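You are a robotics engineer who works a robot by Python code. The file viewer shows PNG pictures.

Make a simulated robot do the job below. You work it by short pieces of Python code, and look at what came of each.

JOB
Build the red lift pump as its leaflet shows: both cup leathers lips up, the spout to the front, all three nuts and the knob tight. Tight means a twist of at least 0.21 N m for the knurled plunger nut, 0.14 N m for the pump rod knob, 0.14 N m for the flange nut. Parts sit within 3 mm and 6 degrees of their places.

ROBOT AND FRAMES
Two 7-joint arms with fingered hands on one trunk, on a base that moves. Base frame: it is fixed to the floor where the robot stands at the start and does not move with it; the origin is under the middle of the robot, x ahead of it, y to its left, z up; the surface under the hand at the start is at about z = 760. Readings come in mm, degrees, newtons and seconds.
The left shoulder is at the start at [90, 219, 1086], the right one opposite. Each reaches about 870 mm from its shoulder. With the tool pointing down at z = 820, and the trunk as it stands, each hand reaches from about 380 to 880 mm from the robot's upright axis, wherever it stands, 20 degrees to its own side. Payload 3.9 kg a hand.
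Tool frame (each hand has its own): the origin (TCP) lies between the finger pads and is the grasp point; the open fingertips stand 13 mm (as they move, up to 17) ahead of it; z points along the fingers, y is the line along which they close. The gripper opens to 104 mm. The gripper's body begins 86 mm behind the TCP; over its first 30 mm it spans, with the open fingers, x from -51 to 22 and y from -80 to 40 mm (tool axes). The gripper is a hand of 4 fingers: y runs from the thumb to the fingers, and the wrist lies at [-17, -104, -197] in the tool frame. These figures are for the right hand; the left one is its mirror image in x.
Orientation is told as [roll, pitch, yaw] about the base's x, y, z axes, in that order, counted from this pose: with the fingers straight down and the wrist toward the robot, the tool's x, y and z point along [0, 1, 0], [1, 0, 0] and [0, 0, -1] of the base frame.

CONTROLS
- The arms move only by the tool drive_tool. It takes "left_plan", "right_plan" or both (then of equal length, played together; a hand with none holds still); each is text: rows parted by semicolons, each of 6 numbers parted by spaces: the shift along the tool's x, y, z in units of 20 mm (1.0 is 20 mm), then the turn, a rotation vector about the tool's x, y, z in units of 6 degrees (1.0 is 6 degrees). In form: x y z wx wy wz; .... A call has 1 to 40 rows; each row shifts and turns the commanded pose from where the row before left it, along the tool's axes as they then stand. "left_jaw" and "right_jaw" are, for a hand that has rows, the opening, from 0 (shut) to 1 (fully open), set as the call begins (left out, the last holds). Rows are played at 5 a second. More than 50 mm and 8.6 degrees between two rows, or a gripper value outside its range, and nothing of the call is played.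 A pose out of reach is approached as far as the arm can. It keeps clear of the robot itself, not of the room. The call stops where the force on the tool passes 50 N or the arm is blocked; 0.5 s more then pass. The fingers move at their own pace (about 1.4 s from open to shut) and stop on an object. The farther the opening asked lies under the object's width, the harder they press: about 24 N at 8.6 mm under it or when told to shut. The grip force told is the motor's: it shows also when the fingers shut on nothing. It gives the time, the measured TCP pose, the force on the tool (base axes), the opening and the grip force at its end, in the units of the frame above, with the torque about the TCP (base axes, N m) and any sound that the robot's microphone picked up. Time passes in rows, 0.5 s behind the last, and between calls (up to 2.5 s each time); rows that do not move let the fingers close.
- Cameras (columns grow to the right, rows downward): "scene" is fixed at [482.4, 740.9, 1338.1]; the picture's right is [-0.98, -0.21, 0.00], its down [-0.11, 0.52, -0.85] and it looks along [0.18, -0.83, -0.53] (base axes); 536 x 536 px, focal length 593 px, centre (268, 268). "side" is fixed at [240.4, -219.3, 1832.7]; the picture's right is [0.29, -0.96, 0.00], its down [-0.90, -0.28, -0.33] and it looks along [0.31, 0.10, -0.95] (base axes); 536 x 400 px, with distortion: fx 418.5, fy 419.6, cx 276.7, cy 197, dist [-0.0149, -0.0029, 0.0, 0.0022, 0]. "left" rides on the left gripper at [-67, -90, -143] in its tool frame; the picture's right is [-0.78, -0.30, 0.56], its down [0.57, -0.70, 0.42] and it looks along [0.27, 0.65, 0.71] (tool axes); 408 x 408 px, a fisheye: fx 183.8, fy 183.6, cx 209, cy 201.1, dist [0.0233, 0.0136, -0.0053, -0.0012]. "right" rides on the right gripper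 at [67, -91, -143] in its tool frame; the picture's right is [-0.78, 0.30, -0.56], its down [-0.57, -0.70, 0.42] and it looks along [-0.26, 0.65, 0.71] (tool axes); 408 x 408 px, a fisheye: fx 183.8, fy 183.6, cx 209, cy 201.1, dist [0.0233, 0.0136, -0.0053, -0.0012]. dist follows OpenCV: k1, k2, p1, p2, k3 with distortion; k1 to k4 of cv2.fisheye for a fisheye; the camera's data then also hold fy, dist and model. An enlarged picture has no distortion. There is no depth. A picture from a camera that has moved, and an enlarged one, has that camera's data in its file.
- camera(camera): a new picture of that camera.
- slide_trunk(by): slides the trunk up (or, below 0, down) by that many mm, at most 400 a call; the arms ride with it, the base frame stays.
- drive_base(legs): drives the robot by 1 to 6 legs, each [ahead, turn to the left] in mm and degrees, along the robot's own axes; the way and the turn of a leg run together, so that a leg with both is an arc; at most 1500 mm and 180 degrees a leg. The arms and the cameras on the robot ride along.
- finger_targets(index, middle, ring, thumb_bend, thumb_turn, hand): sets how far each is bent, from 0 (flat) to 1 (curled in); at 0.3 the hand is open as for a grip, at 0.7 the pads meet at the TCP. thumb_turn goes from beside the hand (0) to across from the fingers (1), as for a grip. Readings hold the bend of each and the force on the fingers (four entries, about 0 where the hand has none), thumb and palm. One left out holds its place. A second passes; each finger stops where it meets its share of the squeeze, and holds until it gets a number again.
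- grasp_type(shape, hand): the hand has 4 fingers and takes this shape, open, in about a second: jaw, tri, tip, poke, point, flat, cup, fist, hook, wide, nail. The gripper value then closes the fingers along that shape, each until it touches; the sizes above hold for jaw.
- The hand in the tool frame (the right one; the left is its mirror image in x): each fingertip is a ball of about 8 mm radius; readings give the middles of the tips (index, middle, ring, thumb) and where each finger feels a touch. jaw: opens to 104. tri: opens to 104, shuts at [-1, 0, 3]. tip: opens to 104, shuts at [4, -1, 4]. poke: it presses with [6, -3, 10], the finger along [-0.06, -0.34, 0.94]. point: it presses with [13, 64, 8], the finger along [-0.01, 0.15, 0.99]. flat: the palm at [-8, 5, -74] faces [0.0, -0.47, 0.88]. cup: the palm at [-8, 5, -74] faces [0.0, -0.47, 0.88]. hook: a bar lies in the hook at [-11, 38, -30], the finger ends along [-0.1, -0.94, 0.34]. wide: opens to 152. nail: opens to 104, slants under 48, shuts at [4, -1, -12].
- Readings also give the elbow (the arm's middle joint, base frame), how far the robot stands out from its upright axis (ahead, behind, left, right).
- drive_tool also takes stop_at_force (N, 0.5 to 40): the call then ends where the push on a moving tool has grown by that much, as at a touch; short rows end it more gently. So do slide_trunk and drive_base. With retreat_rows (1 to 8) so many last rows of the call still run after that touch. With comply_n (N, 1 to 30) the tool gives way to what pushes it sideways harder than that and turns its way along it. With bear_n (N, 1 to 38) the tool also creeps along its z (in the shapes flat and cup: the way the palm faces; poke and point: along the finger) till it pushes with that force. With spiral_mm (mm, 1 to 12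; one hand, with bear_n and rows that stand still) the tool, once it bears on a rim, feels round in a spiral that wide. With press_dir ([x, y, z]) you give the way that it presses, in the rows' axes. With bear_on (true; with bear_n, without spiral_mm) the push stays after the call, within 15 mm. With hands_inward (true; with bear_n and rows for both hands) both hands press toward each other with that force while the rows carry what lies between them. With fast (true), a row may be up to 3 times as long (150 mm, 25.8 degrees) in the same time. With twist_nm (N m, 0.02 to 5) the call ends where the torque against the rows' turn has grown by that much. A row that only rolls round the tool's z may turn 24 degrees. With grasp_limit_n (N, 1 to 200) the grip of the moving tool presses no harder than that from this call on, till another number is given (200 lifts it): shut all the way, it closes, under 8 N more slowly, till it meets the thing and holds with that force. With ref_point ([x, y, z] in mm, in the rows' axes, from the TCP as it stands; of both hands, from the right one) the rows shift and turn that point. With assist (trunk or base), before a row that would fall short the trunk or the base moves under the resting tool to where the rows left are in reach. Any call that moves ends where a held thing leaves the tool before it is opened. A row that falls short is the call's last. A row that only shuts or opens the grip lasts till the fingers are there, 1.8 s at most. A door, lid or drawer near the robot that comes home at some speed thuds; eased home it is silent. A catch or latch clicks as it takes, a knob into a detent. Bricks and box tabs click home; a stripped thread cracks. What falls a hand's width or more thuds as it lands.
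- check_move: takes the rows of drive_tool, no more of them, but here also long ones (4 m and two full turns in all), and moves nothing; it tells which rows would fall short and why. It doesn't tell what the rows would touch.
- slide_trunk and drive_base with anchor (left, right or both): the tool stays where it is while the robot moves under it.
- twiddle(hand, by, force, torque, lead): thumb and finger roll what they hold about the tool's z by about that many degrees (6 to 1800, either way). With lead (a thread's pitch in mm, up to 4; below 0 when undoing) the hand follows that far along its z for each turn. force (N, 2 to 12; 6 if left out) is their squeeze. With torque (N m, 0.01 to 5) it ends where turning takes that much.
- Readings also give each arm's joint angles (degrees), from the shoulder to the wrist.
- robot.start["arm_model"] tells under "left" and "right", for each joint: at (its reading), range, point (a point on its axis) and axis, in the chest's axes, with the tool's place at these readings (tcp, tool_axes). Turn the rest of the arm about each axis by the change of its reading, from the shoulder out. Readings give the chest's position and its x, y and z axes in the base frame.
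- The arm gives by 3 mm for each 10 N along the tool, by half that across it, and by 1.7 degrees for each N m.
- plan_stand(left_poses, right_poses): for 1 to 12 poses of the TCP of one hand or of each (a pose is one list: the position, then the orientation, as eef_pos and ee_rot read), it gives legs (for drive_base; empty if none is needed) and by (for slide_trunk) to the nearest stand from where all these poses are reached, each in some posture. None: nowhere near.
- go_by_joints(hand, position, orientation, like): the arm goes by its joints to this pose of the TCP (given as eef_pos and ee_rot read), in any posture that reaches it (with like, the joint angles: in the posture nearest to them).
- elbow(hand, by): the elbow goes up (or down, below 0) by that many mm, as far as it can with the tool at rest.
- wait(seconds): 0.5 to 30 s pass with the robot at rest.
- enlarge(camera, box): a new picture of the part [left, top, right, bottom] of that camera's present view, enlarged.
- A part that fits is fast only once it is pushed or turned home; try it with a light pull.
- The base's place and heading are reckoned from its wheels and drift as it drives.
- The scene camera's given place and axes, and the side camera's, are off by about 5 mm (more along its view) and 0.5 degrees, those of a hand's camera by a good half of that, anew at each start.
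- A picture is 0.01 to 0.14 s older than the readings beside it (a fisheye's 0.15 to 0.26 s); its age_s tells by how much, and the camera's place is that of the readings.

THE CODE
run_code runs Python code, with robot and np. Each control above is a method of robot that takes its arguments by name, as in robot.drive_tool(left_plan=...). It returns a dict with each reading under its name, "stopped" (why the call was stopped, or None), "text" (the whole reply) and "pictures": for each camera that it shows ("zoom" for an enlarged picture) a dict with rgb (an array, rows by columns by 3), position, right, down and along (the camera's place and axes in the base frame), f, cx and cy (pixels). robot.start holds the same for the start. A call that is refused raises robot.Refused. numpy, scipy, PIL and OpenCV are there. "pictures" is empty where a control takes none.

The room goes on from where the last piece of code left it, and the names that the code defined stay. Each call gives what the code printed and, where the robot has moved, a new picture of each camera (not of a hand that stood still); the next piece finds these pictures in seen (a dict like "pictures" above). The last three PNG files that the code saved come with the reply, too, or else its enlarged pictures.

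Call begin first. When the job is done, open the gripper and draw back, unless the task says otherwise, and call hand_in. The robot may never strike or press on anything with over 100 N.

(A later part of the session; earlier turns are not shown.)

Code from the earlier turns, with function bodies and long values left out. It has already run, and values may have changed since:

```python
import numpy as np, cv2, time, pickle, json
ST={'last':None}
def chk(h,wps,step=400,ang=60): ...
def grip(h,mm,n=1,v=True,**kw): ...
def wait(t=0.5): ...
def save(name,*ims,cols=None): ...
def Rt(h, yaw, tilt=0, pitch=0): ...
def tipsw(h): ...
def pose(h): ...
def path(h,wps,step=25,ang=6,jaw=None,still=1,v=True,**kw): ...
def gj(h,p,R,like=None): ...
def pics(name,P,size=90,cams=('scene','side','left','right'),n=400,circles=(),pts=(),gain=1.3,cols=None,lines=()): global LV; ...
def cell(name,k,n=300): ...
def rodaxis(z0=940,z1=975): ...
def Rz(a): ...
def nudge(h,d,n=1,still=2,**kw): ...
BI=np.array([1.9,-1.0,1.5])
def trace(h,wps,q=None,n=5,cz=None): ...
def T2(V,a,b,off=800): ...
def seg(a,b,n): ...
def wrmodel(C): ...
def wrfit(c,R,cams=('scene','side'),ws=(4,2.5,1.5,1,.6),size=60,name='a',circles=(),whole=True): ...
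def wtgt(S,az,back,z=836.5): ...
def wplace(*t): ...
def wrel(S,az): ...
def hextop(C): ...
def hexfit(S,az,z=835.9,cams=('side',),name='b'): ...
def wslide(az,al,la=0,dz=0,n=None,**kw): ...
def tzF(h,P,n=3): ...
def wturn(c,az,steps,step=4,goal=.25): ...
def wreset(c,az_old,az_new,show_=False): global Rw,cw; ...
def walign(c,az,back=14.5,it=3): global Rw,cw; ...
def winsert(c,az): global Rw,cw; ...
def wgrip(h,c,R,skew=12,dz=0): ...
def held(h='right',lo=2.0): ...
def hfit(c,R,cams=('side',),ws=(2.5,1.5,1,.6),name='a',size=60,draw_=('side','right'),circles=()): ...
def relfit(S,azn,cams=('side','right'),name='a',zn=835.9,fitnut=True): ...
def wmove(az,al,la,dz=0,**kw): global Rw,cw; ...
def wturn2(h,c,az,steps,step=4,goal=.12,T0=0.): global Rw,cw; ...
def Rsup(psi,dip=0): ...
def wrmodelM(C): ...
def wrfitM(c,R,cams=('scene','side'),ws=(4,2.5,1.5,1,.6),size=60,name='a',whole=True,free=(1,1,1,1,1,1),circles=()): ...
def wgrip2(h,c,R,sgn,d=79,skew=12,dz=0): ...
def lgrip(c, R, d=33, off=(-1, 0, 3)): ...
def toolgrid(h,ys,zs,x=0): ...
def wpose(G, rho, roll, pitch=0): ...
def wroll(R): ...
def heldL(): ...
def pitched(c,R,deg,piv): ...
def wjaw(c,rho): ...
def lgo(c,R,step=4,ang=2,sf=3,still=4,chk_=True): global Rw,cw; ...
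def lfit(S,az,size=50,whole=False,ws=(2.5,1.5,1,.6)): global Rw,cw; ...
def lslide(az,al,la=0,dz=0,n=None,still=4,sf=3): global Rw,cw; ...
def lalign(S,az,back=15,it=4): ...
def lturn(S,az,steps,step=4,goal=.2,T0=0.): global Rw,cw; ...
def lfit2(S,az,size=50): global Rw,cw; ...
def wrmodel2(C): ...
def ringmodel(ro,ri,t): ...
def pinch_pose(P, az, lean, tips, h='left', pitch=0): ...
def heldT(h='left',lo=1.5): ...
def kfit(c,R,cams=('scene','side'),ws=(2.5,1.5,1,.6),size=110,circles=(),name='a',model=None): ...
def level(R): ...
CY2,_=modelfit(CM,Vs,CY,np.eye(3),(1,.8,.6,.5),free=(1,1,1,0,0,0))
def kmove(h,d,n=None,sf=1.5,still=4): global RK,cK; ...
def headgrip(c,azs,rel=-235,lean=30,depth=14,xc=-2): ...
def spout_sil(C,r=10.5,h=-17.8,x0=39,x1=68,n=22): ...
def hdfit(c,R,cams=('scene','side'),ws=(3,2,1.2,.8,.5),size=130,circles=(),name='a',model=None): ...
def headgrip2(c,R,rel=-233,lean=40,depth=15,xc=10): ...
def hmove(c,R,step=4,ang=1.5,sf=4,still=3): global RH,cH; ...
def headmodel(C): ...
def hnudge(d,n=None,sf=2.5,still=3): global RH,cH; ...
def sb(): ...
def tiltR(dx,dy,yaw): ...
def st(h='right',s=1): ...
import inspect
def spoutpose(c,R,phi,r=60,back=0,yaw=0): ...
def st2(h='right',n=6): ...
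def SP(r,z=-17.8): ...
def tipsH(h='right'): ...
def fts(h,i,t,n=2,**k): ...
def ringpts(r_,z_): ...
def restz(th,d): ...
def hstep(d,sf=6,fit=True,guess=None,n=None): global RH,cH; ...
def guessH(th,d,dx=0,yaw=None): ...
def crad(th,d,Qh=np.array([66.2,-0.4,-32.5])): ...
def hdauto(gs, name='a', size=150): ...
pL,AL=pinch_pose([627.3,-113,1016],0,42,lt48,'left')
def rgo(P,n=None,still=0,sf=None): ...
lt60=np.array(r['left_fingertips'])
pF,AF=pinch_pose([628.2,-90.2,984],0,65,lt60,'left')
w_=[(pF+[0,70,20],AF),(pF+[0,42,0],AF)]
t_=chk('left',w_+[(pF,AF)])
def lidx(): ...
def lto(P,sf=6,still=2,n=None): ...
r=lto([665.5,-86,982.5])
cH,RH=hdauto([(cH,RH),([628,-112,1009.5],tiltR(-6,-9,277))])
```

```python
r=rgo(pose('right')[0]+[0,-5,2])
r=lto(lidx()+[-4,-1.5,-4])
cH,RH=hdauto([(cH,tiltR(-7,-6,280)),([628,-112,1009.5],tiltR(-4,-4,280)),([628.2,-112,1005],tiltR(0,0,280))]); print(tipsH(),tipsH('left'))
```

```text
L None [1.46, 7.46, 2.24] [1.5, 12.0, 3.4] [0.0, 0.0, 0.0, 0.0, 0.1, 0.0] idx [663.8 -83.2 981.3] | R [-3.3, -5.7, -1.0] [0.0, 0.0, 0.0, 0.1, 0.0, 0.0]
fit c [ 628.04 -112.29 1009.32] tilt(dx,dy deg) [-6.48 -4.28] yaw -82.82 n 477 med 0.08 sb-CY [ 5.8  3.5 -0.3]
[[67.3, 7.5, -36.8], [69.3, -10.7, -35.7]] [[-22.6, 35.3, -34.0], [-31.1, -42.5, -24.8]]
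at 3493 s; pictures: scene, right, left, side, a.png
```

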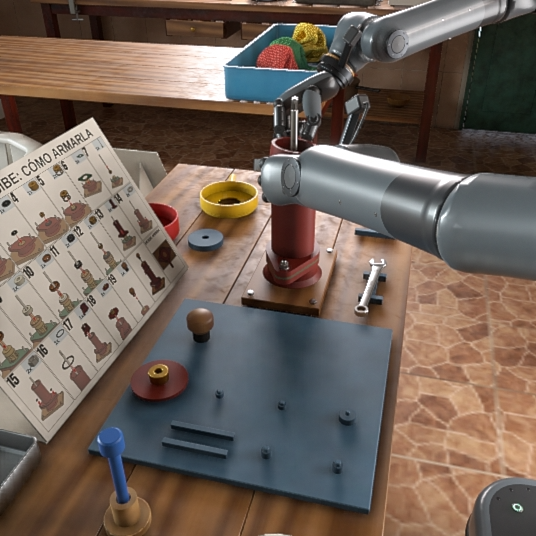

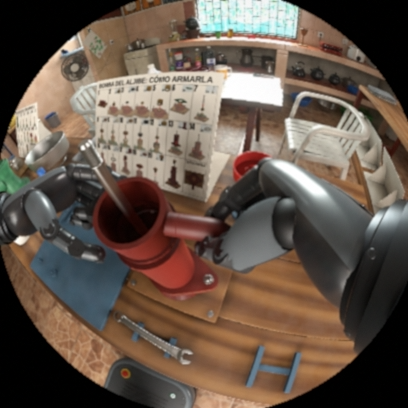

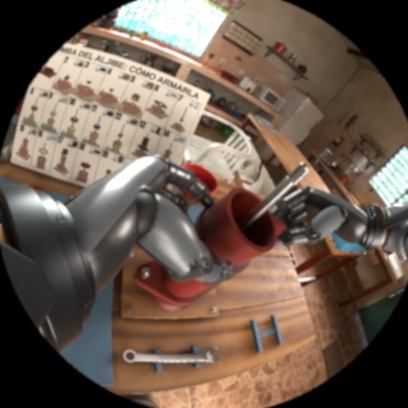

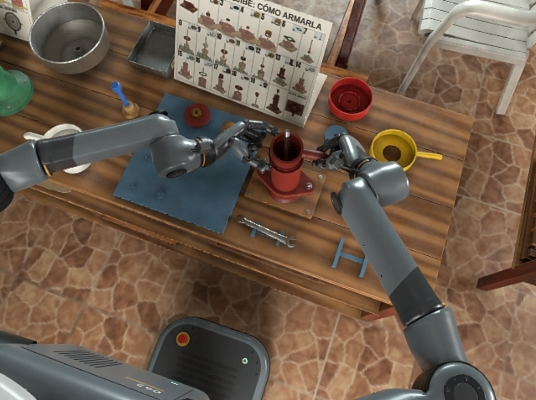

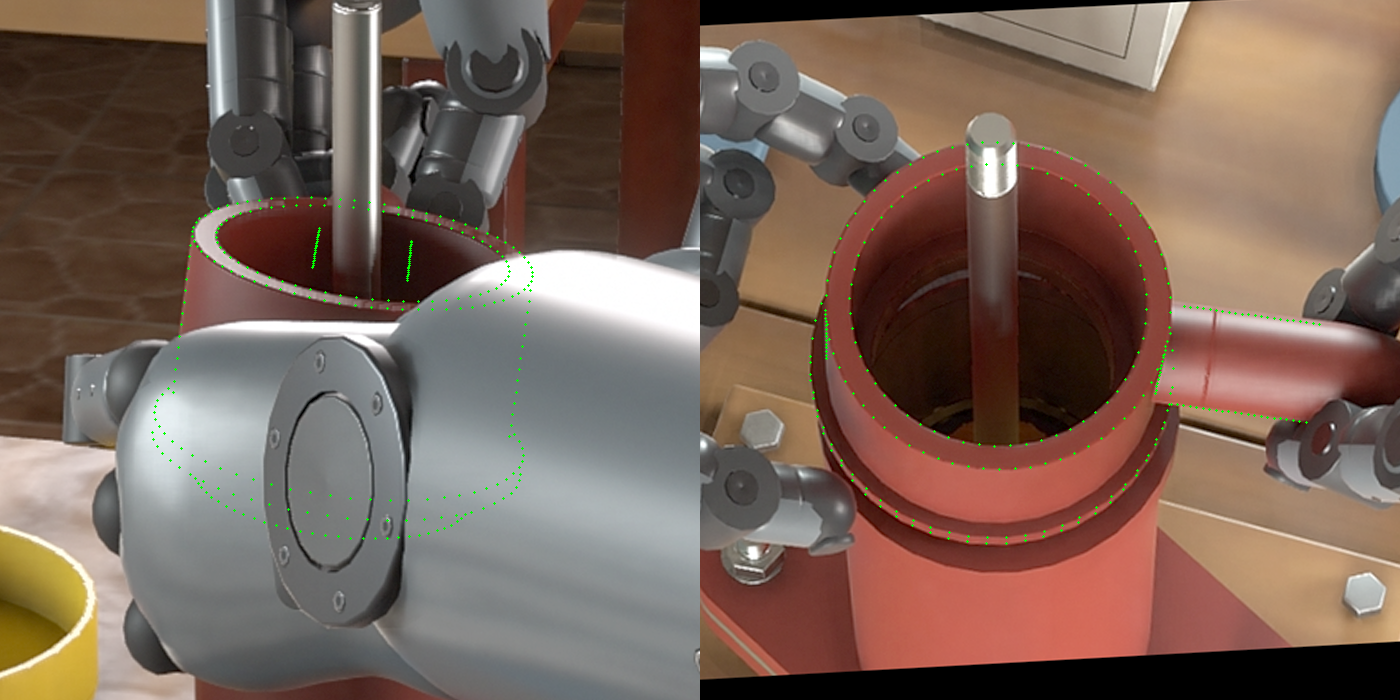

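```python
r=rgo(pose('right')[0]+[-1,-4,-0.5])
r=lto(lidx()+[-3,0,-3])
cH,RH=hdauto([(cH,RH),([628,-112,1008],tiltR(-3,-2,278)),([628.2,-112,1005],tiltR(0,0,278))]); print(tipsH(),tipsH('left'))
```

```text
L None [1.44, 5.54, -1.11] [1.6, 4.0, -1.3] [0.0, 0.1, 0.0, 0.0, 0.1, 0.1] idx [659.7 -84.2 978.3] | R [-1.3, -1.4, -1.5] [0.4, 0.2, 0.1, 0.0, 0.7, 0.0]
fit c [ 628.58 -112.41 1005.3 ] tilt(dx,dy deg) [ 0.43 -0.27] yaw -85.54 n 465 med 0.09 sb-CY [-0.  -0.3 -4.8]
[[69.6, 13.6, -37.1], [71.2, -4.2, -34.9]] [[-25.6, 33.4, -26.9], [-31.3, -43.9, -27.5]]
at 3499 s; pictures: scene, right, left, side, a.png
```

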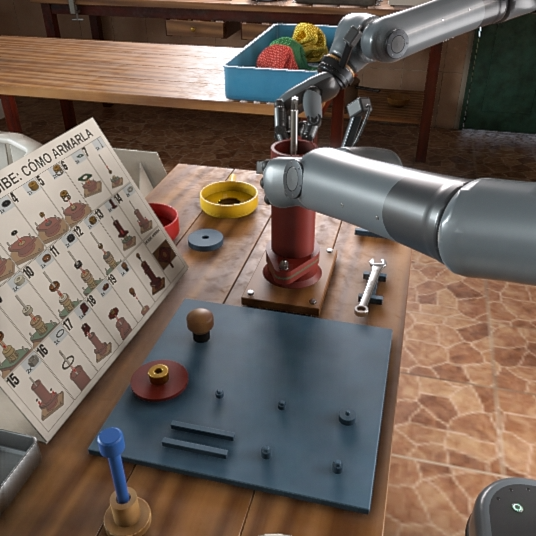

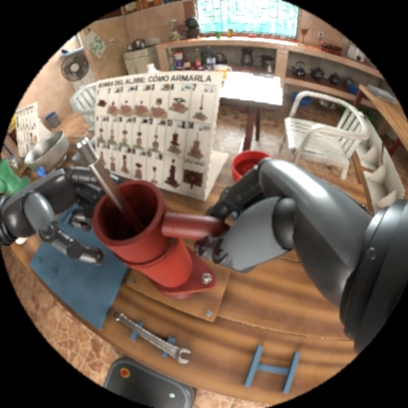

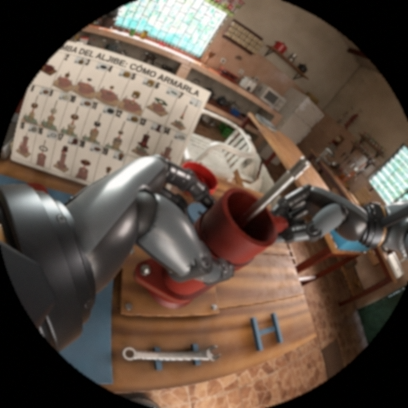

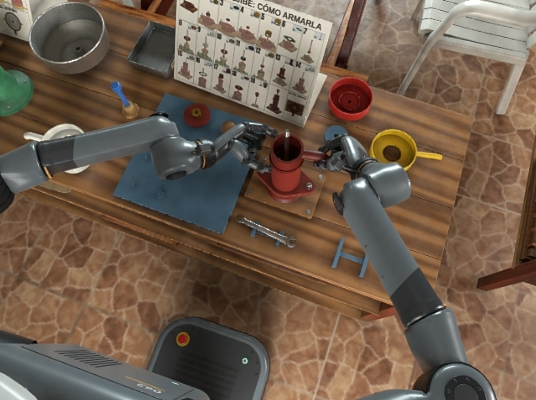

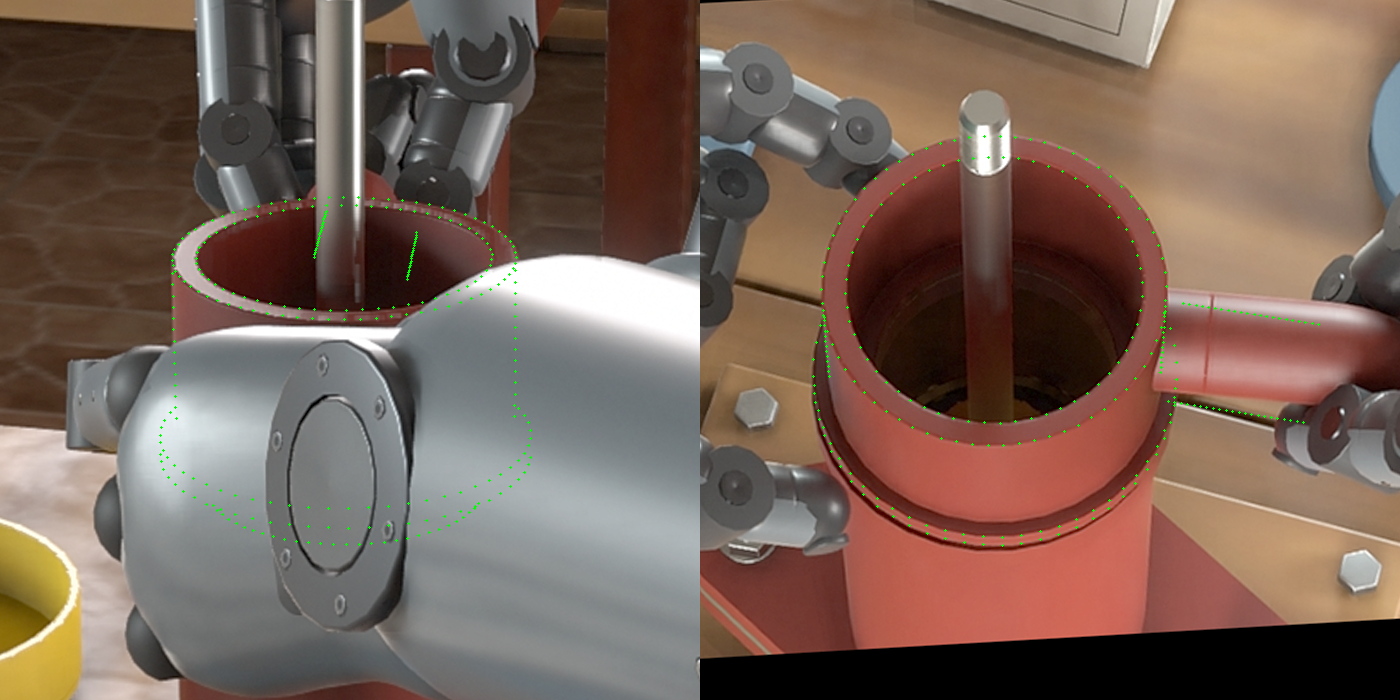

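```python
r=nudge('left',[4,20,3],n=2,still=0); r=nudge('left',[0,50,15],n=2,still=0)
r=grip('right',58,n=3); rt58=np.array(ST['last']['right_fingertips'])
p,A=pose('left'); w_=[(p+[-20,80,110],Rt('left',0,-42))]
print(Rt('left',0,-42).round(2),AL.round(2))
```

```text
r t=3502.9 p=[636.5, -187.9, 967.0] rpy=[37.4, 7.6, -0.2] F=[0.5, -0.5, -0.4] T=[0.02, 0.01, 0.0] w=59.9 g=0.0 ff=[0.0, 0.1, 0.1, 0.1, 0.0, 0.1] j4:41
   tips=[[10.0, 35.4, 3.8], [-11.1, -3.9, -47.1], [-30.2, -7.0, -54.3], [-0.1, -37.9, 3.5]] bend=[0.48, 0.93, 0.95, 0.46, 1.0]
[[ 0.    1.    0.  ]
 [ 0.74  0.    0.67]
 [ 0.67  0.   -0.74]] [[-0.15  0.99  0.04]
 [ 0.73  0.14 -0.67]
 [-0.66 -0.07 -0.74]]
at 3503 s; pictures: scene, right, left, side
```

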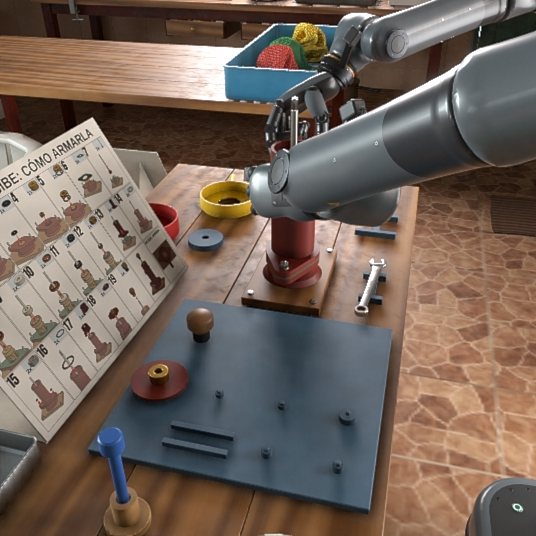

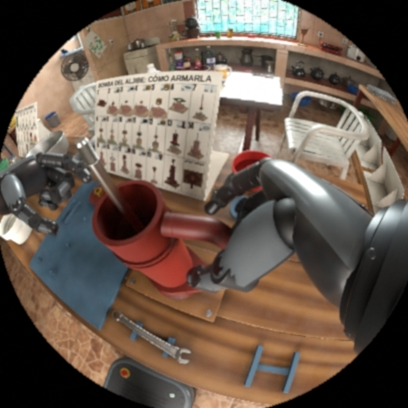

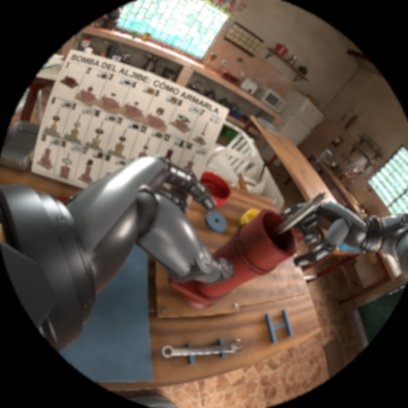

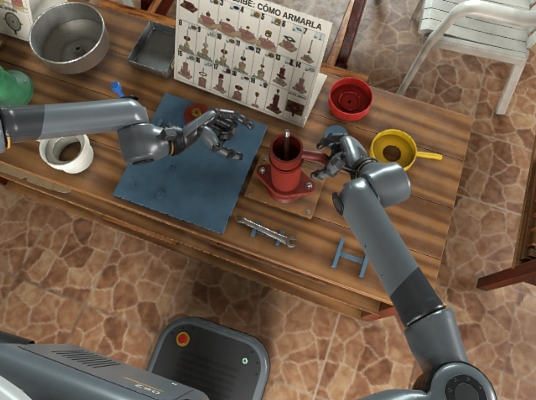

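```python
w_=[(np.array([600,110,1150.]),Rt('left',0,35))]; t_=chk('left',w_); assert 'every row' in t_,t_
r=path('left',w_,step=30,still=1)
cH,RH=hdfit(np.array([628.3,-112,1005.2]),tiltR(0,0,279.5),ws=(3,2,1.2,.8,.5),name='a',size=130); print(sb()-CY2,tipsH())
pics('b',[628,-112,962],size=95,cams=('scene',),n=900)
```

```text
Traceback (most recent call last):
  File "code566", line 1, in <module>
    w_=[(np.array([600,110,1150.]),Rt('left',0,35))]; t_=chk('left',w_); assert 'every row' in t_,t_
                                                                                ^^^^^^^^^^^^^^^^^
AssertionError: left hand would fall short: row 1 (row 1: joint 3, 5 at its end (1 is at the shoulder); short by 40.0 mm and 6.0 degrees; another posture of the arm reaches the last pose; with assist the robot looks for a place from which the rows are in reach)
left fingertips at the last pose, as now bent (base frame): [[637.0, 99.0, 1152.0], [597.0, 145.0, 1181.0], [593.0, 165.0, 1177.0], [561.0, 107.0, 1147.0]]
at 3503 s; pictures: scene, side
```

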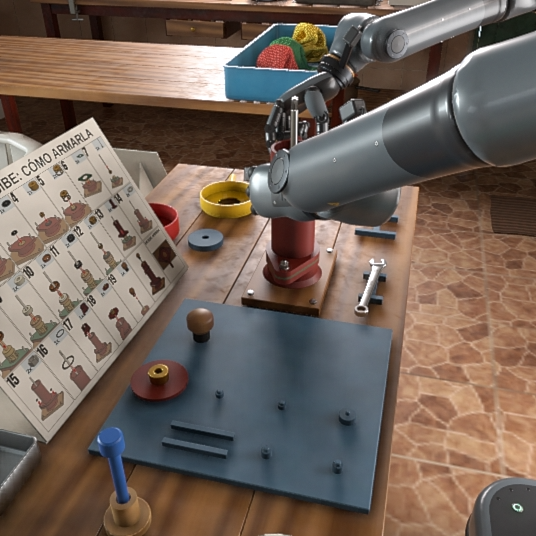

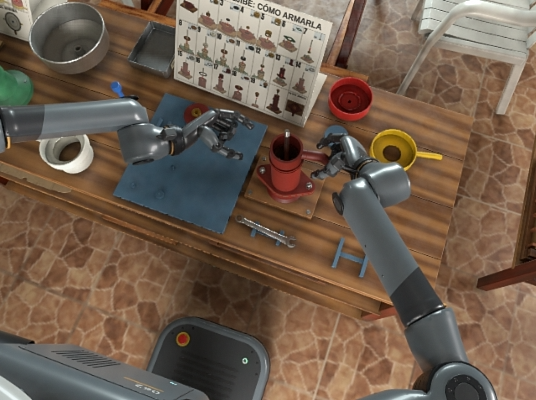

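```python
print(ST['last']['left_joint angles'],ST['last']['left_elbow'])
p,A=pose('left'); w_=[(p+[-10,130,70],A)]; t_=chk('left',w_); print(t_)
if 'every row' in t_:
    r=path('left',w_,step=30,still=1)
    r=gj('left',np.array([600,170,1150.]),Rt('left',0,35),like=[78,82,-71,102,-79,40,-120])
    cH,RH=hdfit(np.array([628.3,-112,1005.2]),tiltR(0,0,279.5),ws=(3,2,1.2,.8,.5),name='a',size=130); print(sb()-CY2,tipsH())
    pics('b',[628,-112,962],size=95,cams=('scene',),n=900)
```

```text
[86.6, 57.3, -107.0, 88.9, -104.2, -8.5, -77.4] [329.4, 377.6, 1266.2]
every row is in reach
left fingertips at the last pose, as now bent (base frame): [[650.0, 113.0, 1063.0], [607.0, 165.0, 1070.0], [600.0, 180.0, 1056.0], [573.0, 113.0, 1063.0]]
l t=3505.1 p=[610.5, 119.1, 1059.9] rpy=[-64.7, 6.5, 4.2] F=[1.1, -0.4, -0.1] T=[-0.02, -0.02, -0.03] w=62.2 g=0.1 ff=[0.0, 0.1, 0.0, 0.1, 0.0, 0.0] j3:14
l t=3508.2 p=[600.1, 170.2, 1149.8] rpy=[-34.9, 0.2, 0.1] F=[-0.1, -0.5, -0.3] T=[0.03, 0.0, 0.02] w=62.2 g=0.1 ff=[0.0, 0.0, 0.1, 0.0, 0.0, 0.0] j7:28
   q [61.5, 85.6, -51.4, 97.9, -73.1, 47.1, -143.7] elbow [210.1, 480.6, 1258.1]
fit c [ 628.45 -110.97 1005.26] tilt(dx,dy deg) [ 0.17 -0.03] yaw -82.48 n 547 med 0.1
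[ 0.1   0.93 -4.8 ] [[72.8, 36.3, -38.4], [71.2, -37.6, -34.8]]
at 3508 s; pictures: scene, left, side, a.png, b.png
```

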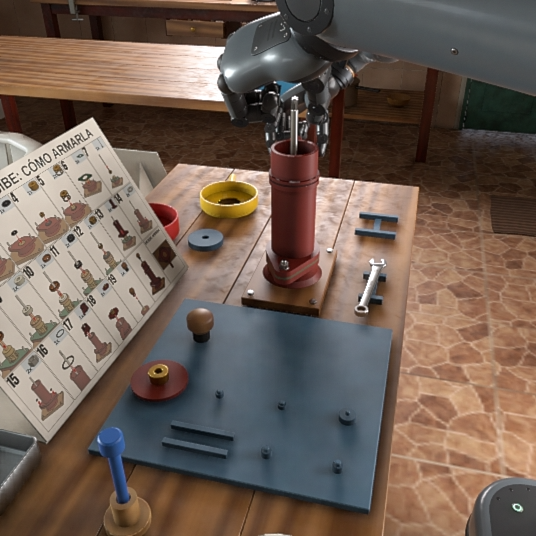

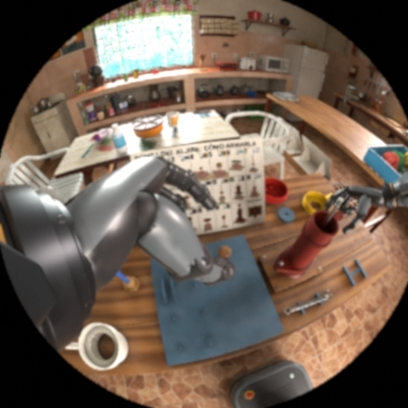

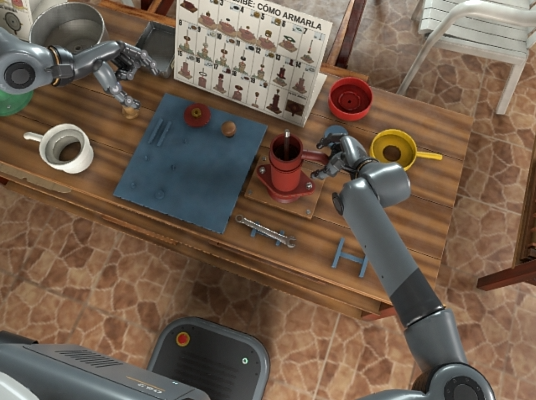

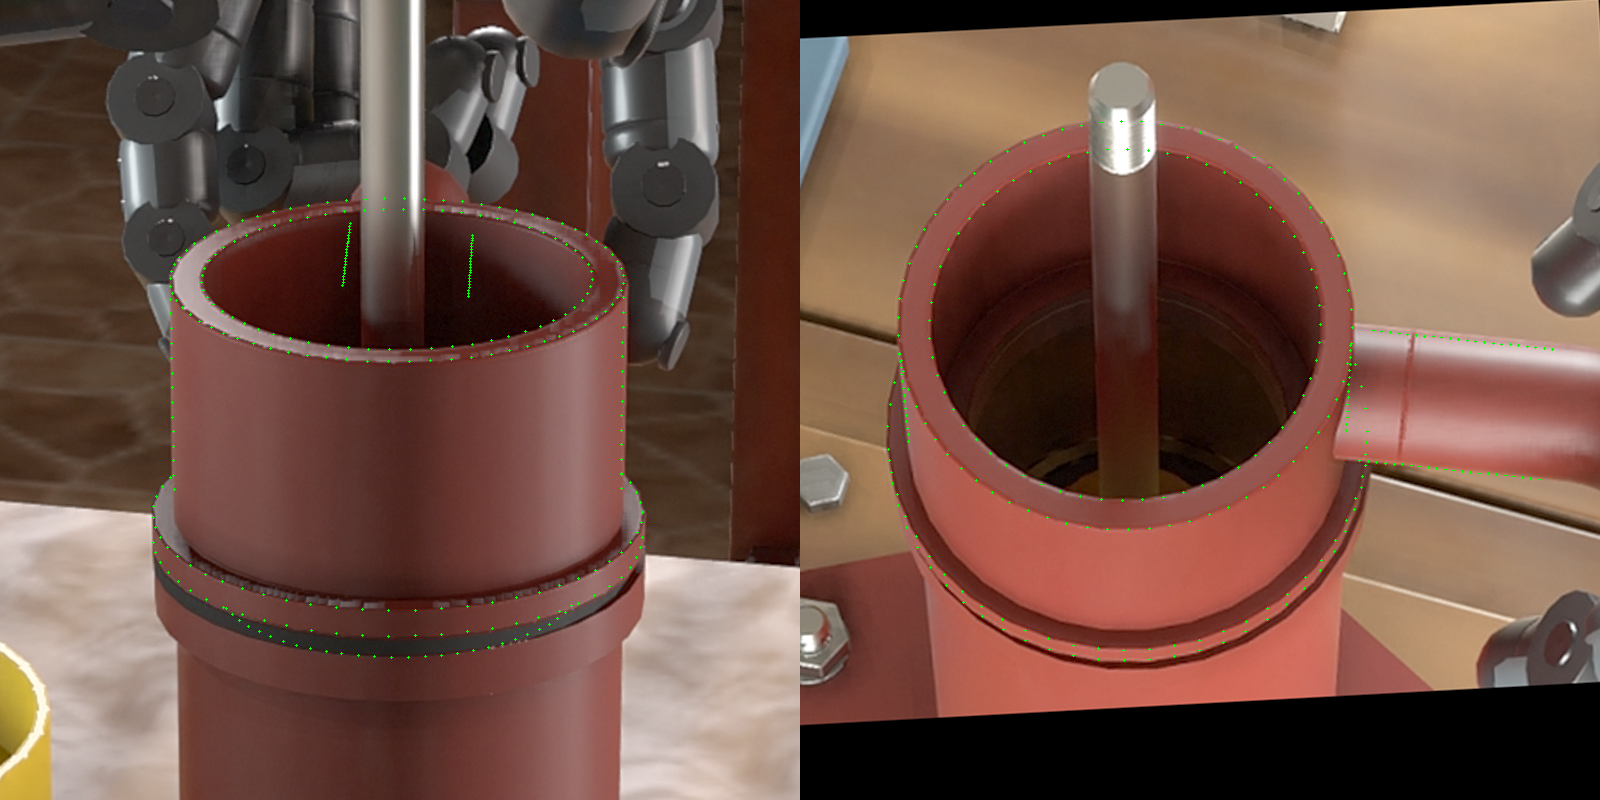

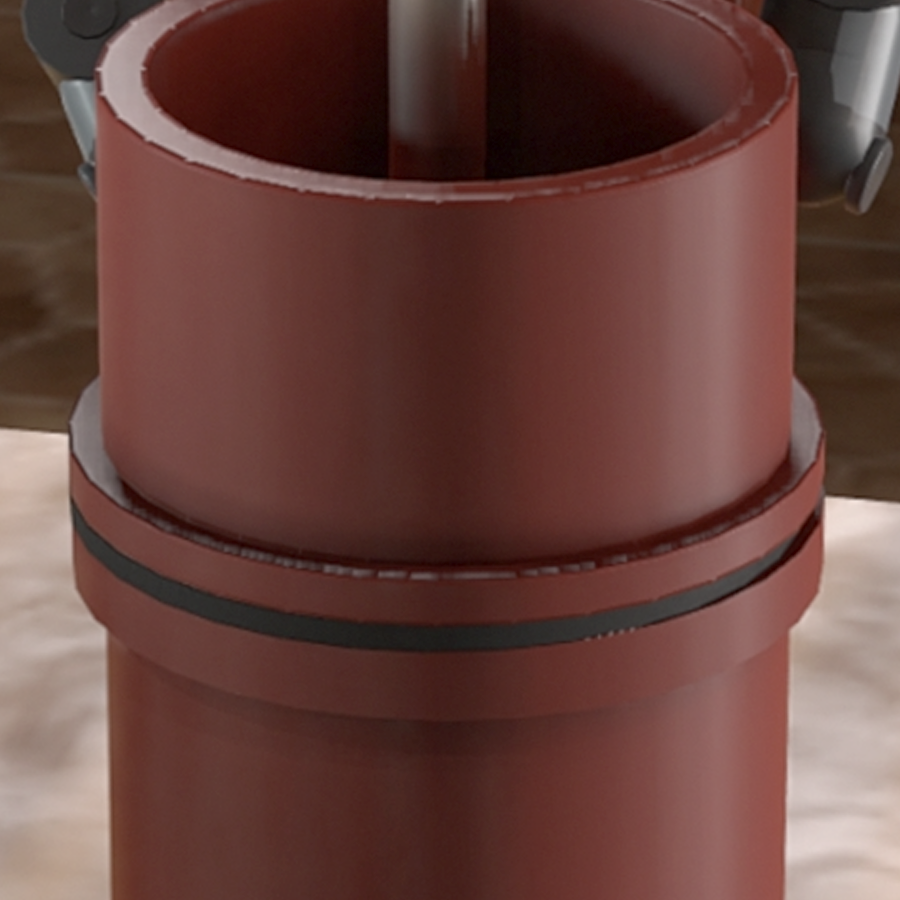

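```python
C2=np.array([628.3,-111.7])
def e2(a): return np.array([np.cos(np.radians(a)),np.sin(np.radians(a))])
A0=pose('right')[1]
def pushpose(phi,lat=18.2,z=985.5):
    A_=Rz(-(278-phi)*0.2)@A0
    P_=np.r_[C2+76*e2(phi)+lat*e2(phi+90),z]
    return P_-BI-A_@rt58[0],A_
w_=[pushpose(278,lat=32)]+[pushpose(a) for a in np.arange(280,175,-8.)]
print(chk('right',w_)); trace('right',w_[::3]+[w_[-1]])
r=path('right',[pushpose(278,lat=32),pushpose(281)],step=6,still=1,stop_at_force=4)
r=path('right',[pushpose(a) for a in np.arange(278,247,-3.)],step=5,still=3,stop_at_force=9); print(r['stopped'],r.get('right_mean force'))
cH,RH=hdfit(cH,tiltR(0,0,249),ws=(4,3,2,1.2,.8,.5),name='a',size=170); print(sb()-CY2,tipsH())
```

```text
every row is in reach
right fingertips at the last pose, as now bent (base frame): [[549.0, -124.0, 985.0], [499.0, -156.0, 1017.0], [489.0, -173.0, 1012.0], [477.0, -106.0, 989.0]]
[ 633. -192.  986.] [array([ 41.,  69., -43., 104.,  82., -46.,  52.]), np.float64(0.0), np.float64(40.0), array([ 226., -466., 1154.])]
[ 601. -197.  986.] [array([ 31.,  71., -35., 113.,  75., -47.,  59.]), np.float64(0.0), np.float64(31.0), array([ 193., -480., 1143.])]
[ 568. -191.  986.] [array([ 21.,  72., -28., 122.,  64., -48.,  71.]), np.float64(0.0), np.float64(22.0), array([ 162., -488., 1132.])]
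[ 539. -172.  986.] [array([ 12.,  66., -22., 130.,  51., -56.,  80.]), np.float64(0.0), np.float64(14.0), array([ 140., -479., 1093.])]
[ 519. -144.  986.] [array([  9.,  55., -22., 135.,  37., -66.,  86.]), np.float64(0.0), np.float64(9.0), array([ 134., -452., 1044.])]
[ 512. -121.  986.] [array([  9.,  46., -25., 136.,  28., -73.,  88.]), np.float64(0.0), np.float64(8.0), array([ 138., -421., 1010.])]
r t=3509.9 p=[624.1, -193.5, 986.5] rpy=[37.3, 7.5, 0.2] F=[-0.2, 0.6, -0.2] T=[0.02, 0.01, 0.04] w=59.9 g=0.1 ff=[0.1, 0.0, 0.1, 0.1, 0.1, 0.0] j4:37
r t=3512.9 p=[578.0, -195.4, 986.4] rpy=[37.7, 7.7, -6.0] F=[0.3, -0.3, -0.2] T=[0.01, -0.01, 0.0] w=61.3 g=0.1 ff=[0.0, 0.1, 0.1, 0.1, 0.0, 0.1] j4:23
None [0.77, -1.14, 0.11]
fit c [ 627.75 -110.83 1005.12] tilt(dx,dy deg) [0.12 0.11] yaw -113.06 n 539 med 0.11
[-0.56  0.94 -4.94] [[75.4, 21.0, -20.9], [105.8, -47.4, -15.8]]
at 3513 s; pictures: scene, right, side, a.png
```

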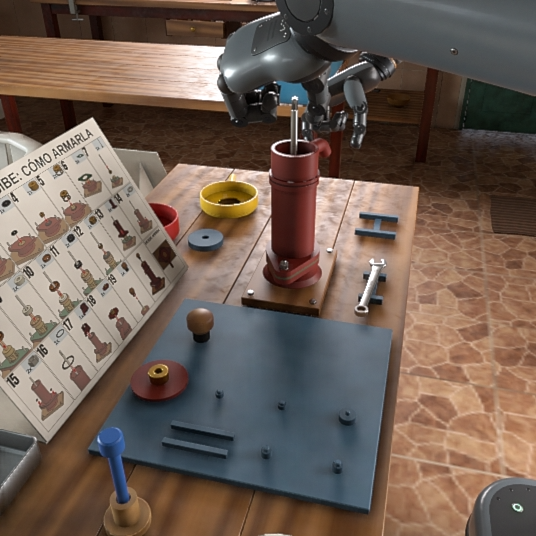

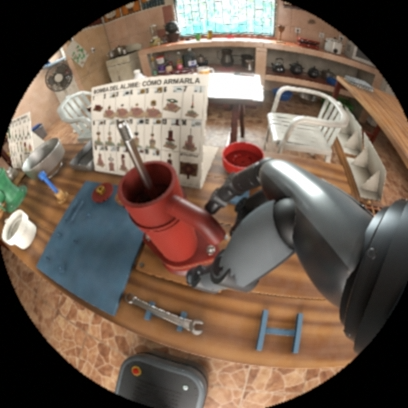

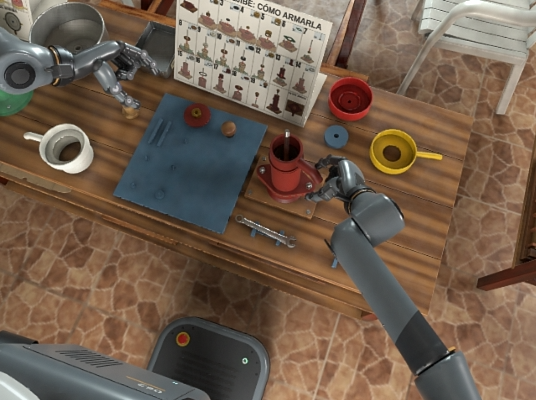

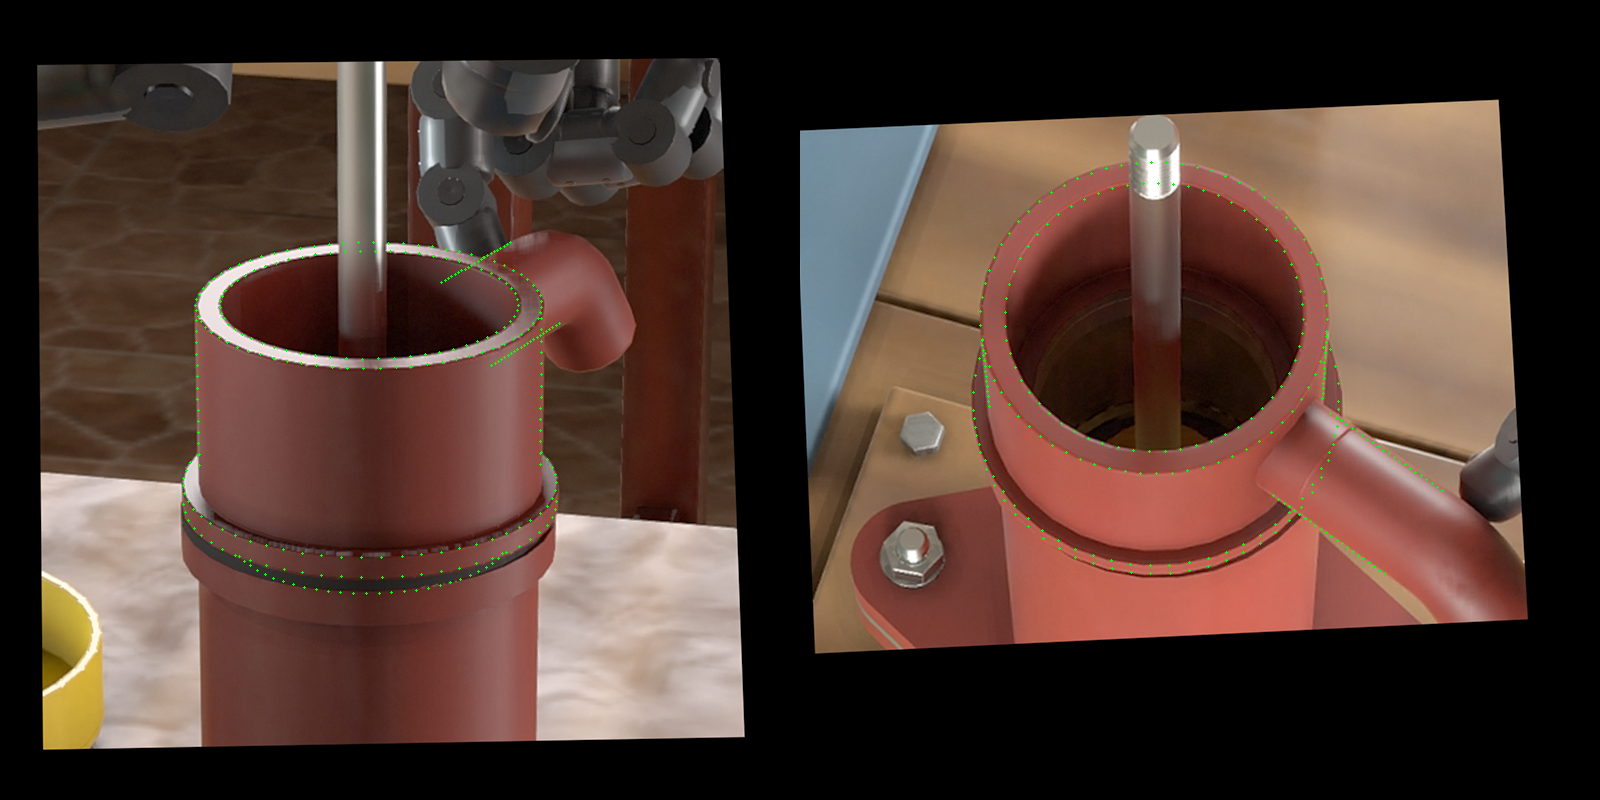

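```python
w_=[pushpose(a) for a in np.arange(245,186,-3.)]+[pushpose(186)]; t_=chk('right',w_[::3]+[w_[-1]]); assert 'every row' in t_,t_
r=path('right',w_,step=5,still=3,stop_at_force=9); print(r['stopped'],r.get('right_mean force'))
cH,RH=hdfit(cH,tiltR(0,0,185),ws=(4,3,2,1.2,.8,.5),name='a',size=170); print(sb()-CY2,tipsH())
```

```text
r t=3518.2 p=[515.0, -135.1, 987.0] rpy=[37.4, 7.5, -18.2] F=[-0.3, -0.9, -1.3] T=[0.01, 0.01, 0.0] w=60.0 g=0.1 ff=[0.0, 0.0, 0.1, 0.1, 0.1, 0.0] j4:7
None [-0.34, -0.58, -0.35]
fit c [ 629.   -111.49 1005.08] tilt(dx,dy deg) [0.02 0.05] yaw -175.3 n 553 med 0.1
[ 0.79  0.34 -4.98] [[75.2, 20.5, -19.6], [147.3, -1.3, -15.3]]
at 3518 s; pictures: scene, right, side, a.png
```

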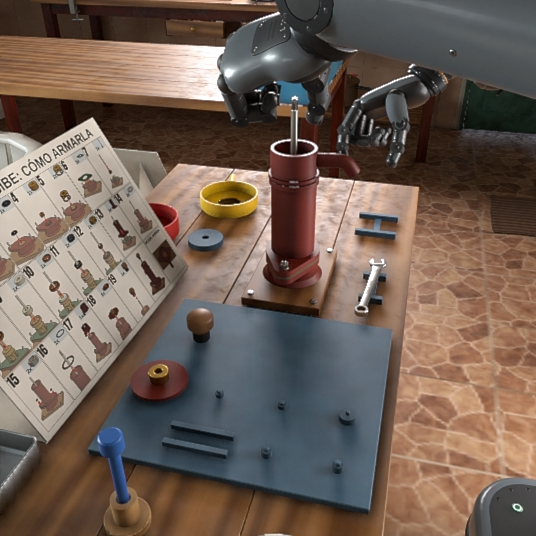

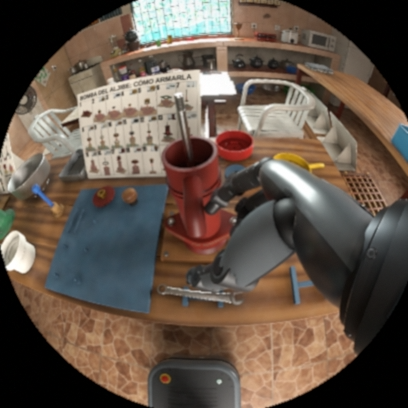

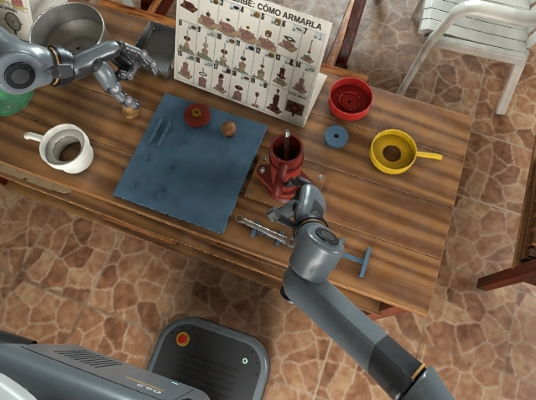

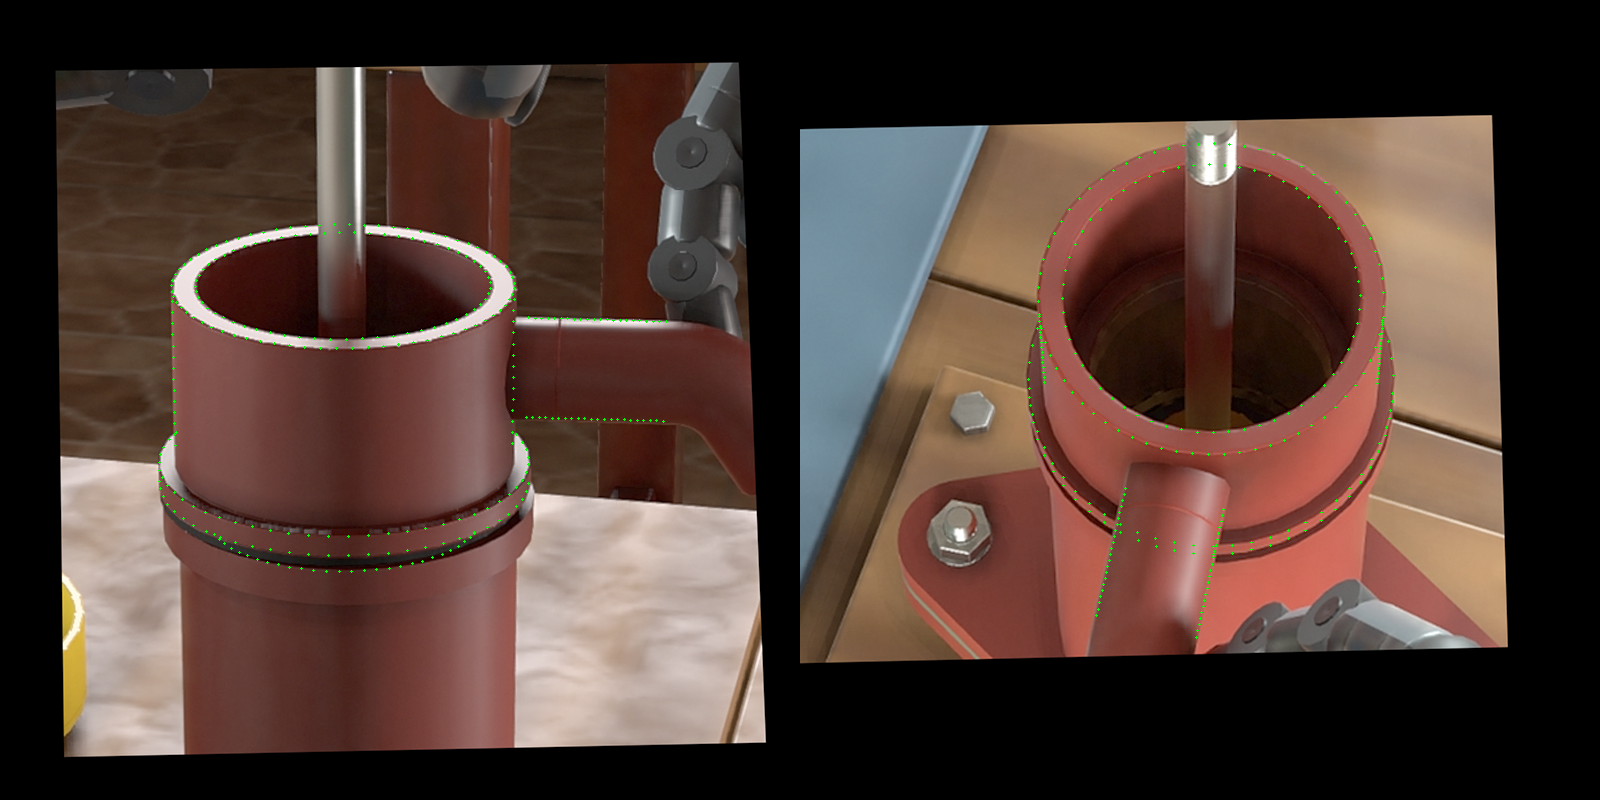

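```python
w_=[pushpose(a) for a in (184,182,180.5,179)]; t_=chk('right',w_); assert 'every row' in t_,t_
r=path('right',w_,step=2,still=3,stop_at_force=9); print(r['stopped'])
r=nudge('right',[0,-25,8],n=3,still=0)
w_=[(np.array([600,-260,1060.]),Rt('right',0,35))]; t_=chk('right',w_); assert 'every row' in t_,t_
r=path('right',w_,step=25,still=1)
cH,RH=hdfit(cH,tiltR(0,0,177.7),ws=(3,2,1.2,.8,.5),name='a',size=170); print(sb()-CY2)
print(rodaxis(1015,1055))
```

```text
r t=3520.6 p=[513.8, -125.1, 985.5] rpy=[37.4, 7.6, -19.8] F=[-0.6, 0.3, 0.1] T=[-0.02, 0.03, 0.01] w=60.1 g=0.1 ff=[0.1, 0.0, 0.0, 0.1, 0.0, 0.0] j4:6
None
r t=3523.6 p=[600.0, -260.0, 1060.2] rpy=[34.7, 0.2, -0.1] F=[-0.6, 0.3, 0.7] T=[-0.01, -0.05, 0.0] w=60.1 g=0.0 ff=[0.1, 0.0, 0.0, 0.0, 0.0, 0.1] j4:30
fit c [ 627.88 -110.59 1005.36] tilt(dx,dy deg) [0.01 0.1 ] yaw 178.78 n 552 med 0.1
[-0.33  1.18 -4.7 ]
axis [ 629.17 -111.07] [-1.   -0.35]
[ 629.17 -111.07]
at 3524 s; pictures: scene, right, side, a.png
```

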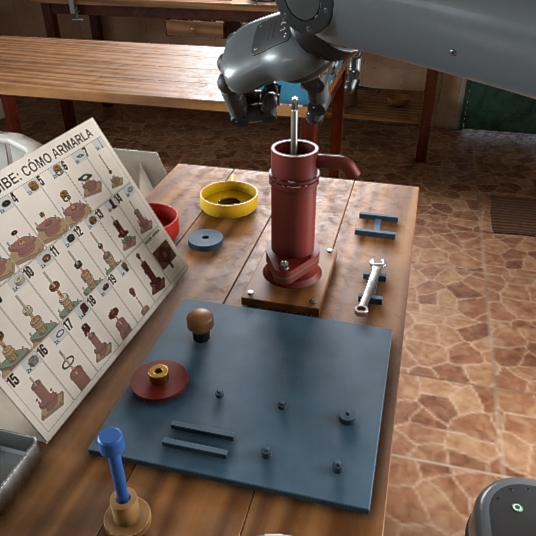

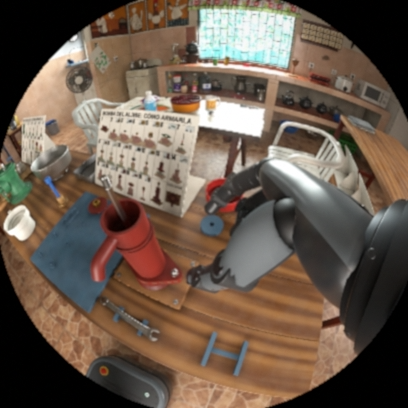

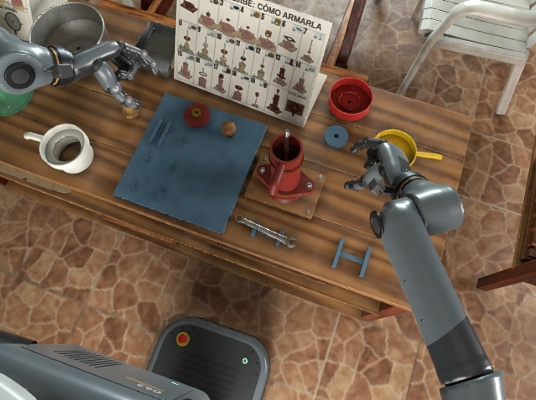

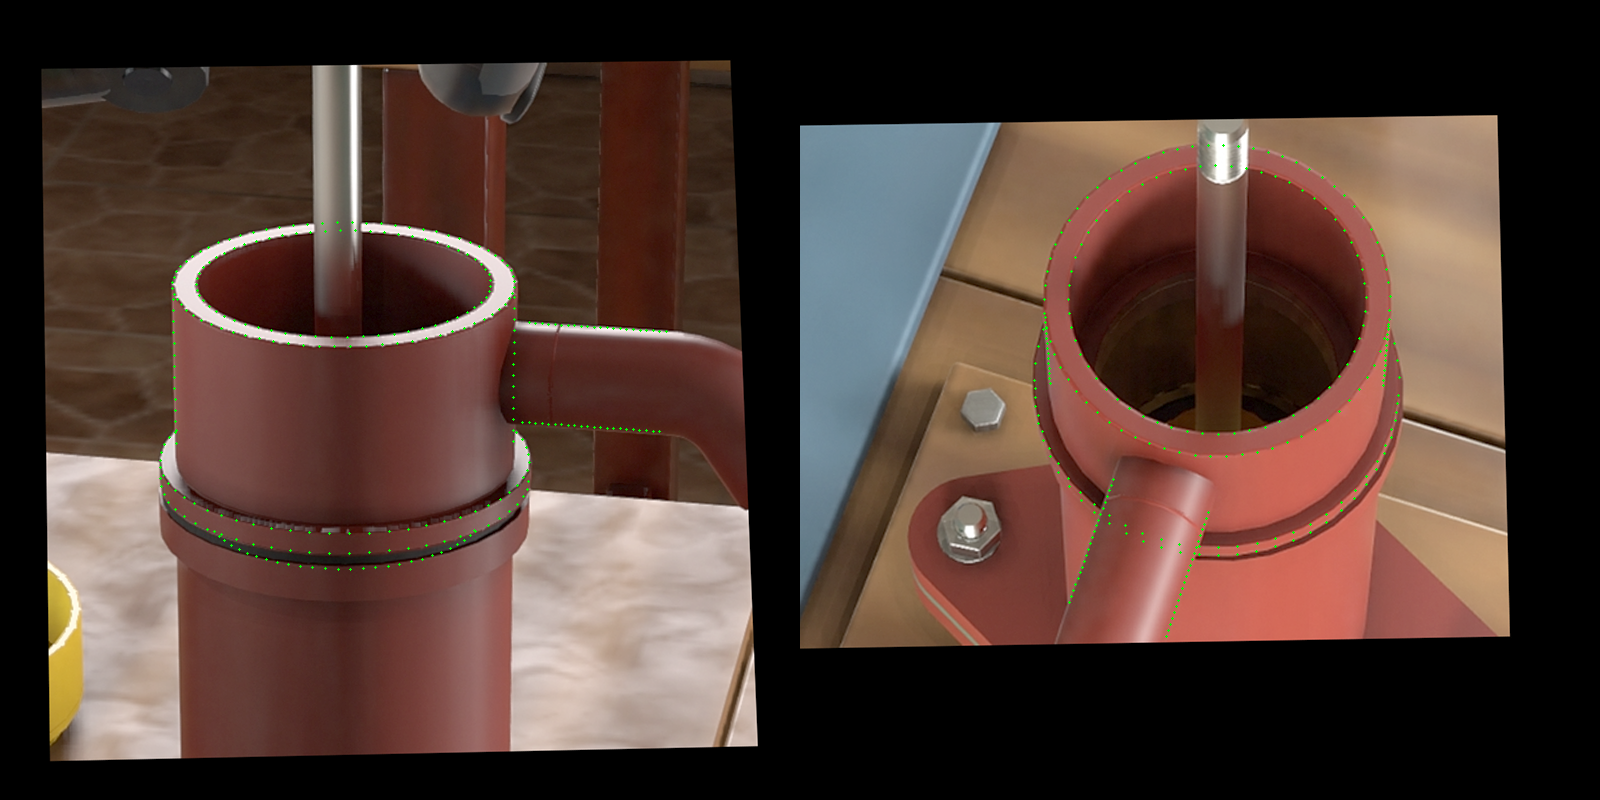

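```python
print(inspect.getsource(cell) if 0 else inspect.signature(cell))
pics('a',[755.7,192.8,785],size=110,cams=('scene','side','left'),n=600)
pics('b',[731,81,795],size=80,cams=('scene','side','left'),n=600)
ims=[cell('scene',k) for k in (17,18,19)]
print(type(ims[0]))
try: save('c',*ims)
except Exception as e: print(e)
```

```text
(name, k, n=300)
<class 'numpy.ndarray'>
at 3524 s; pictures: a.png, b.png, c.png
```

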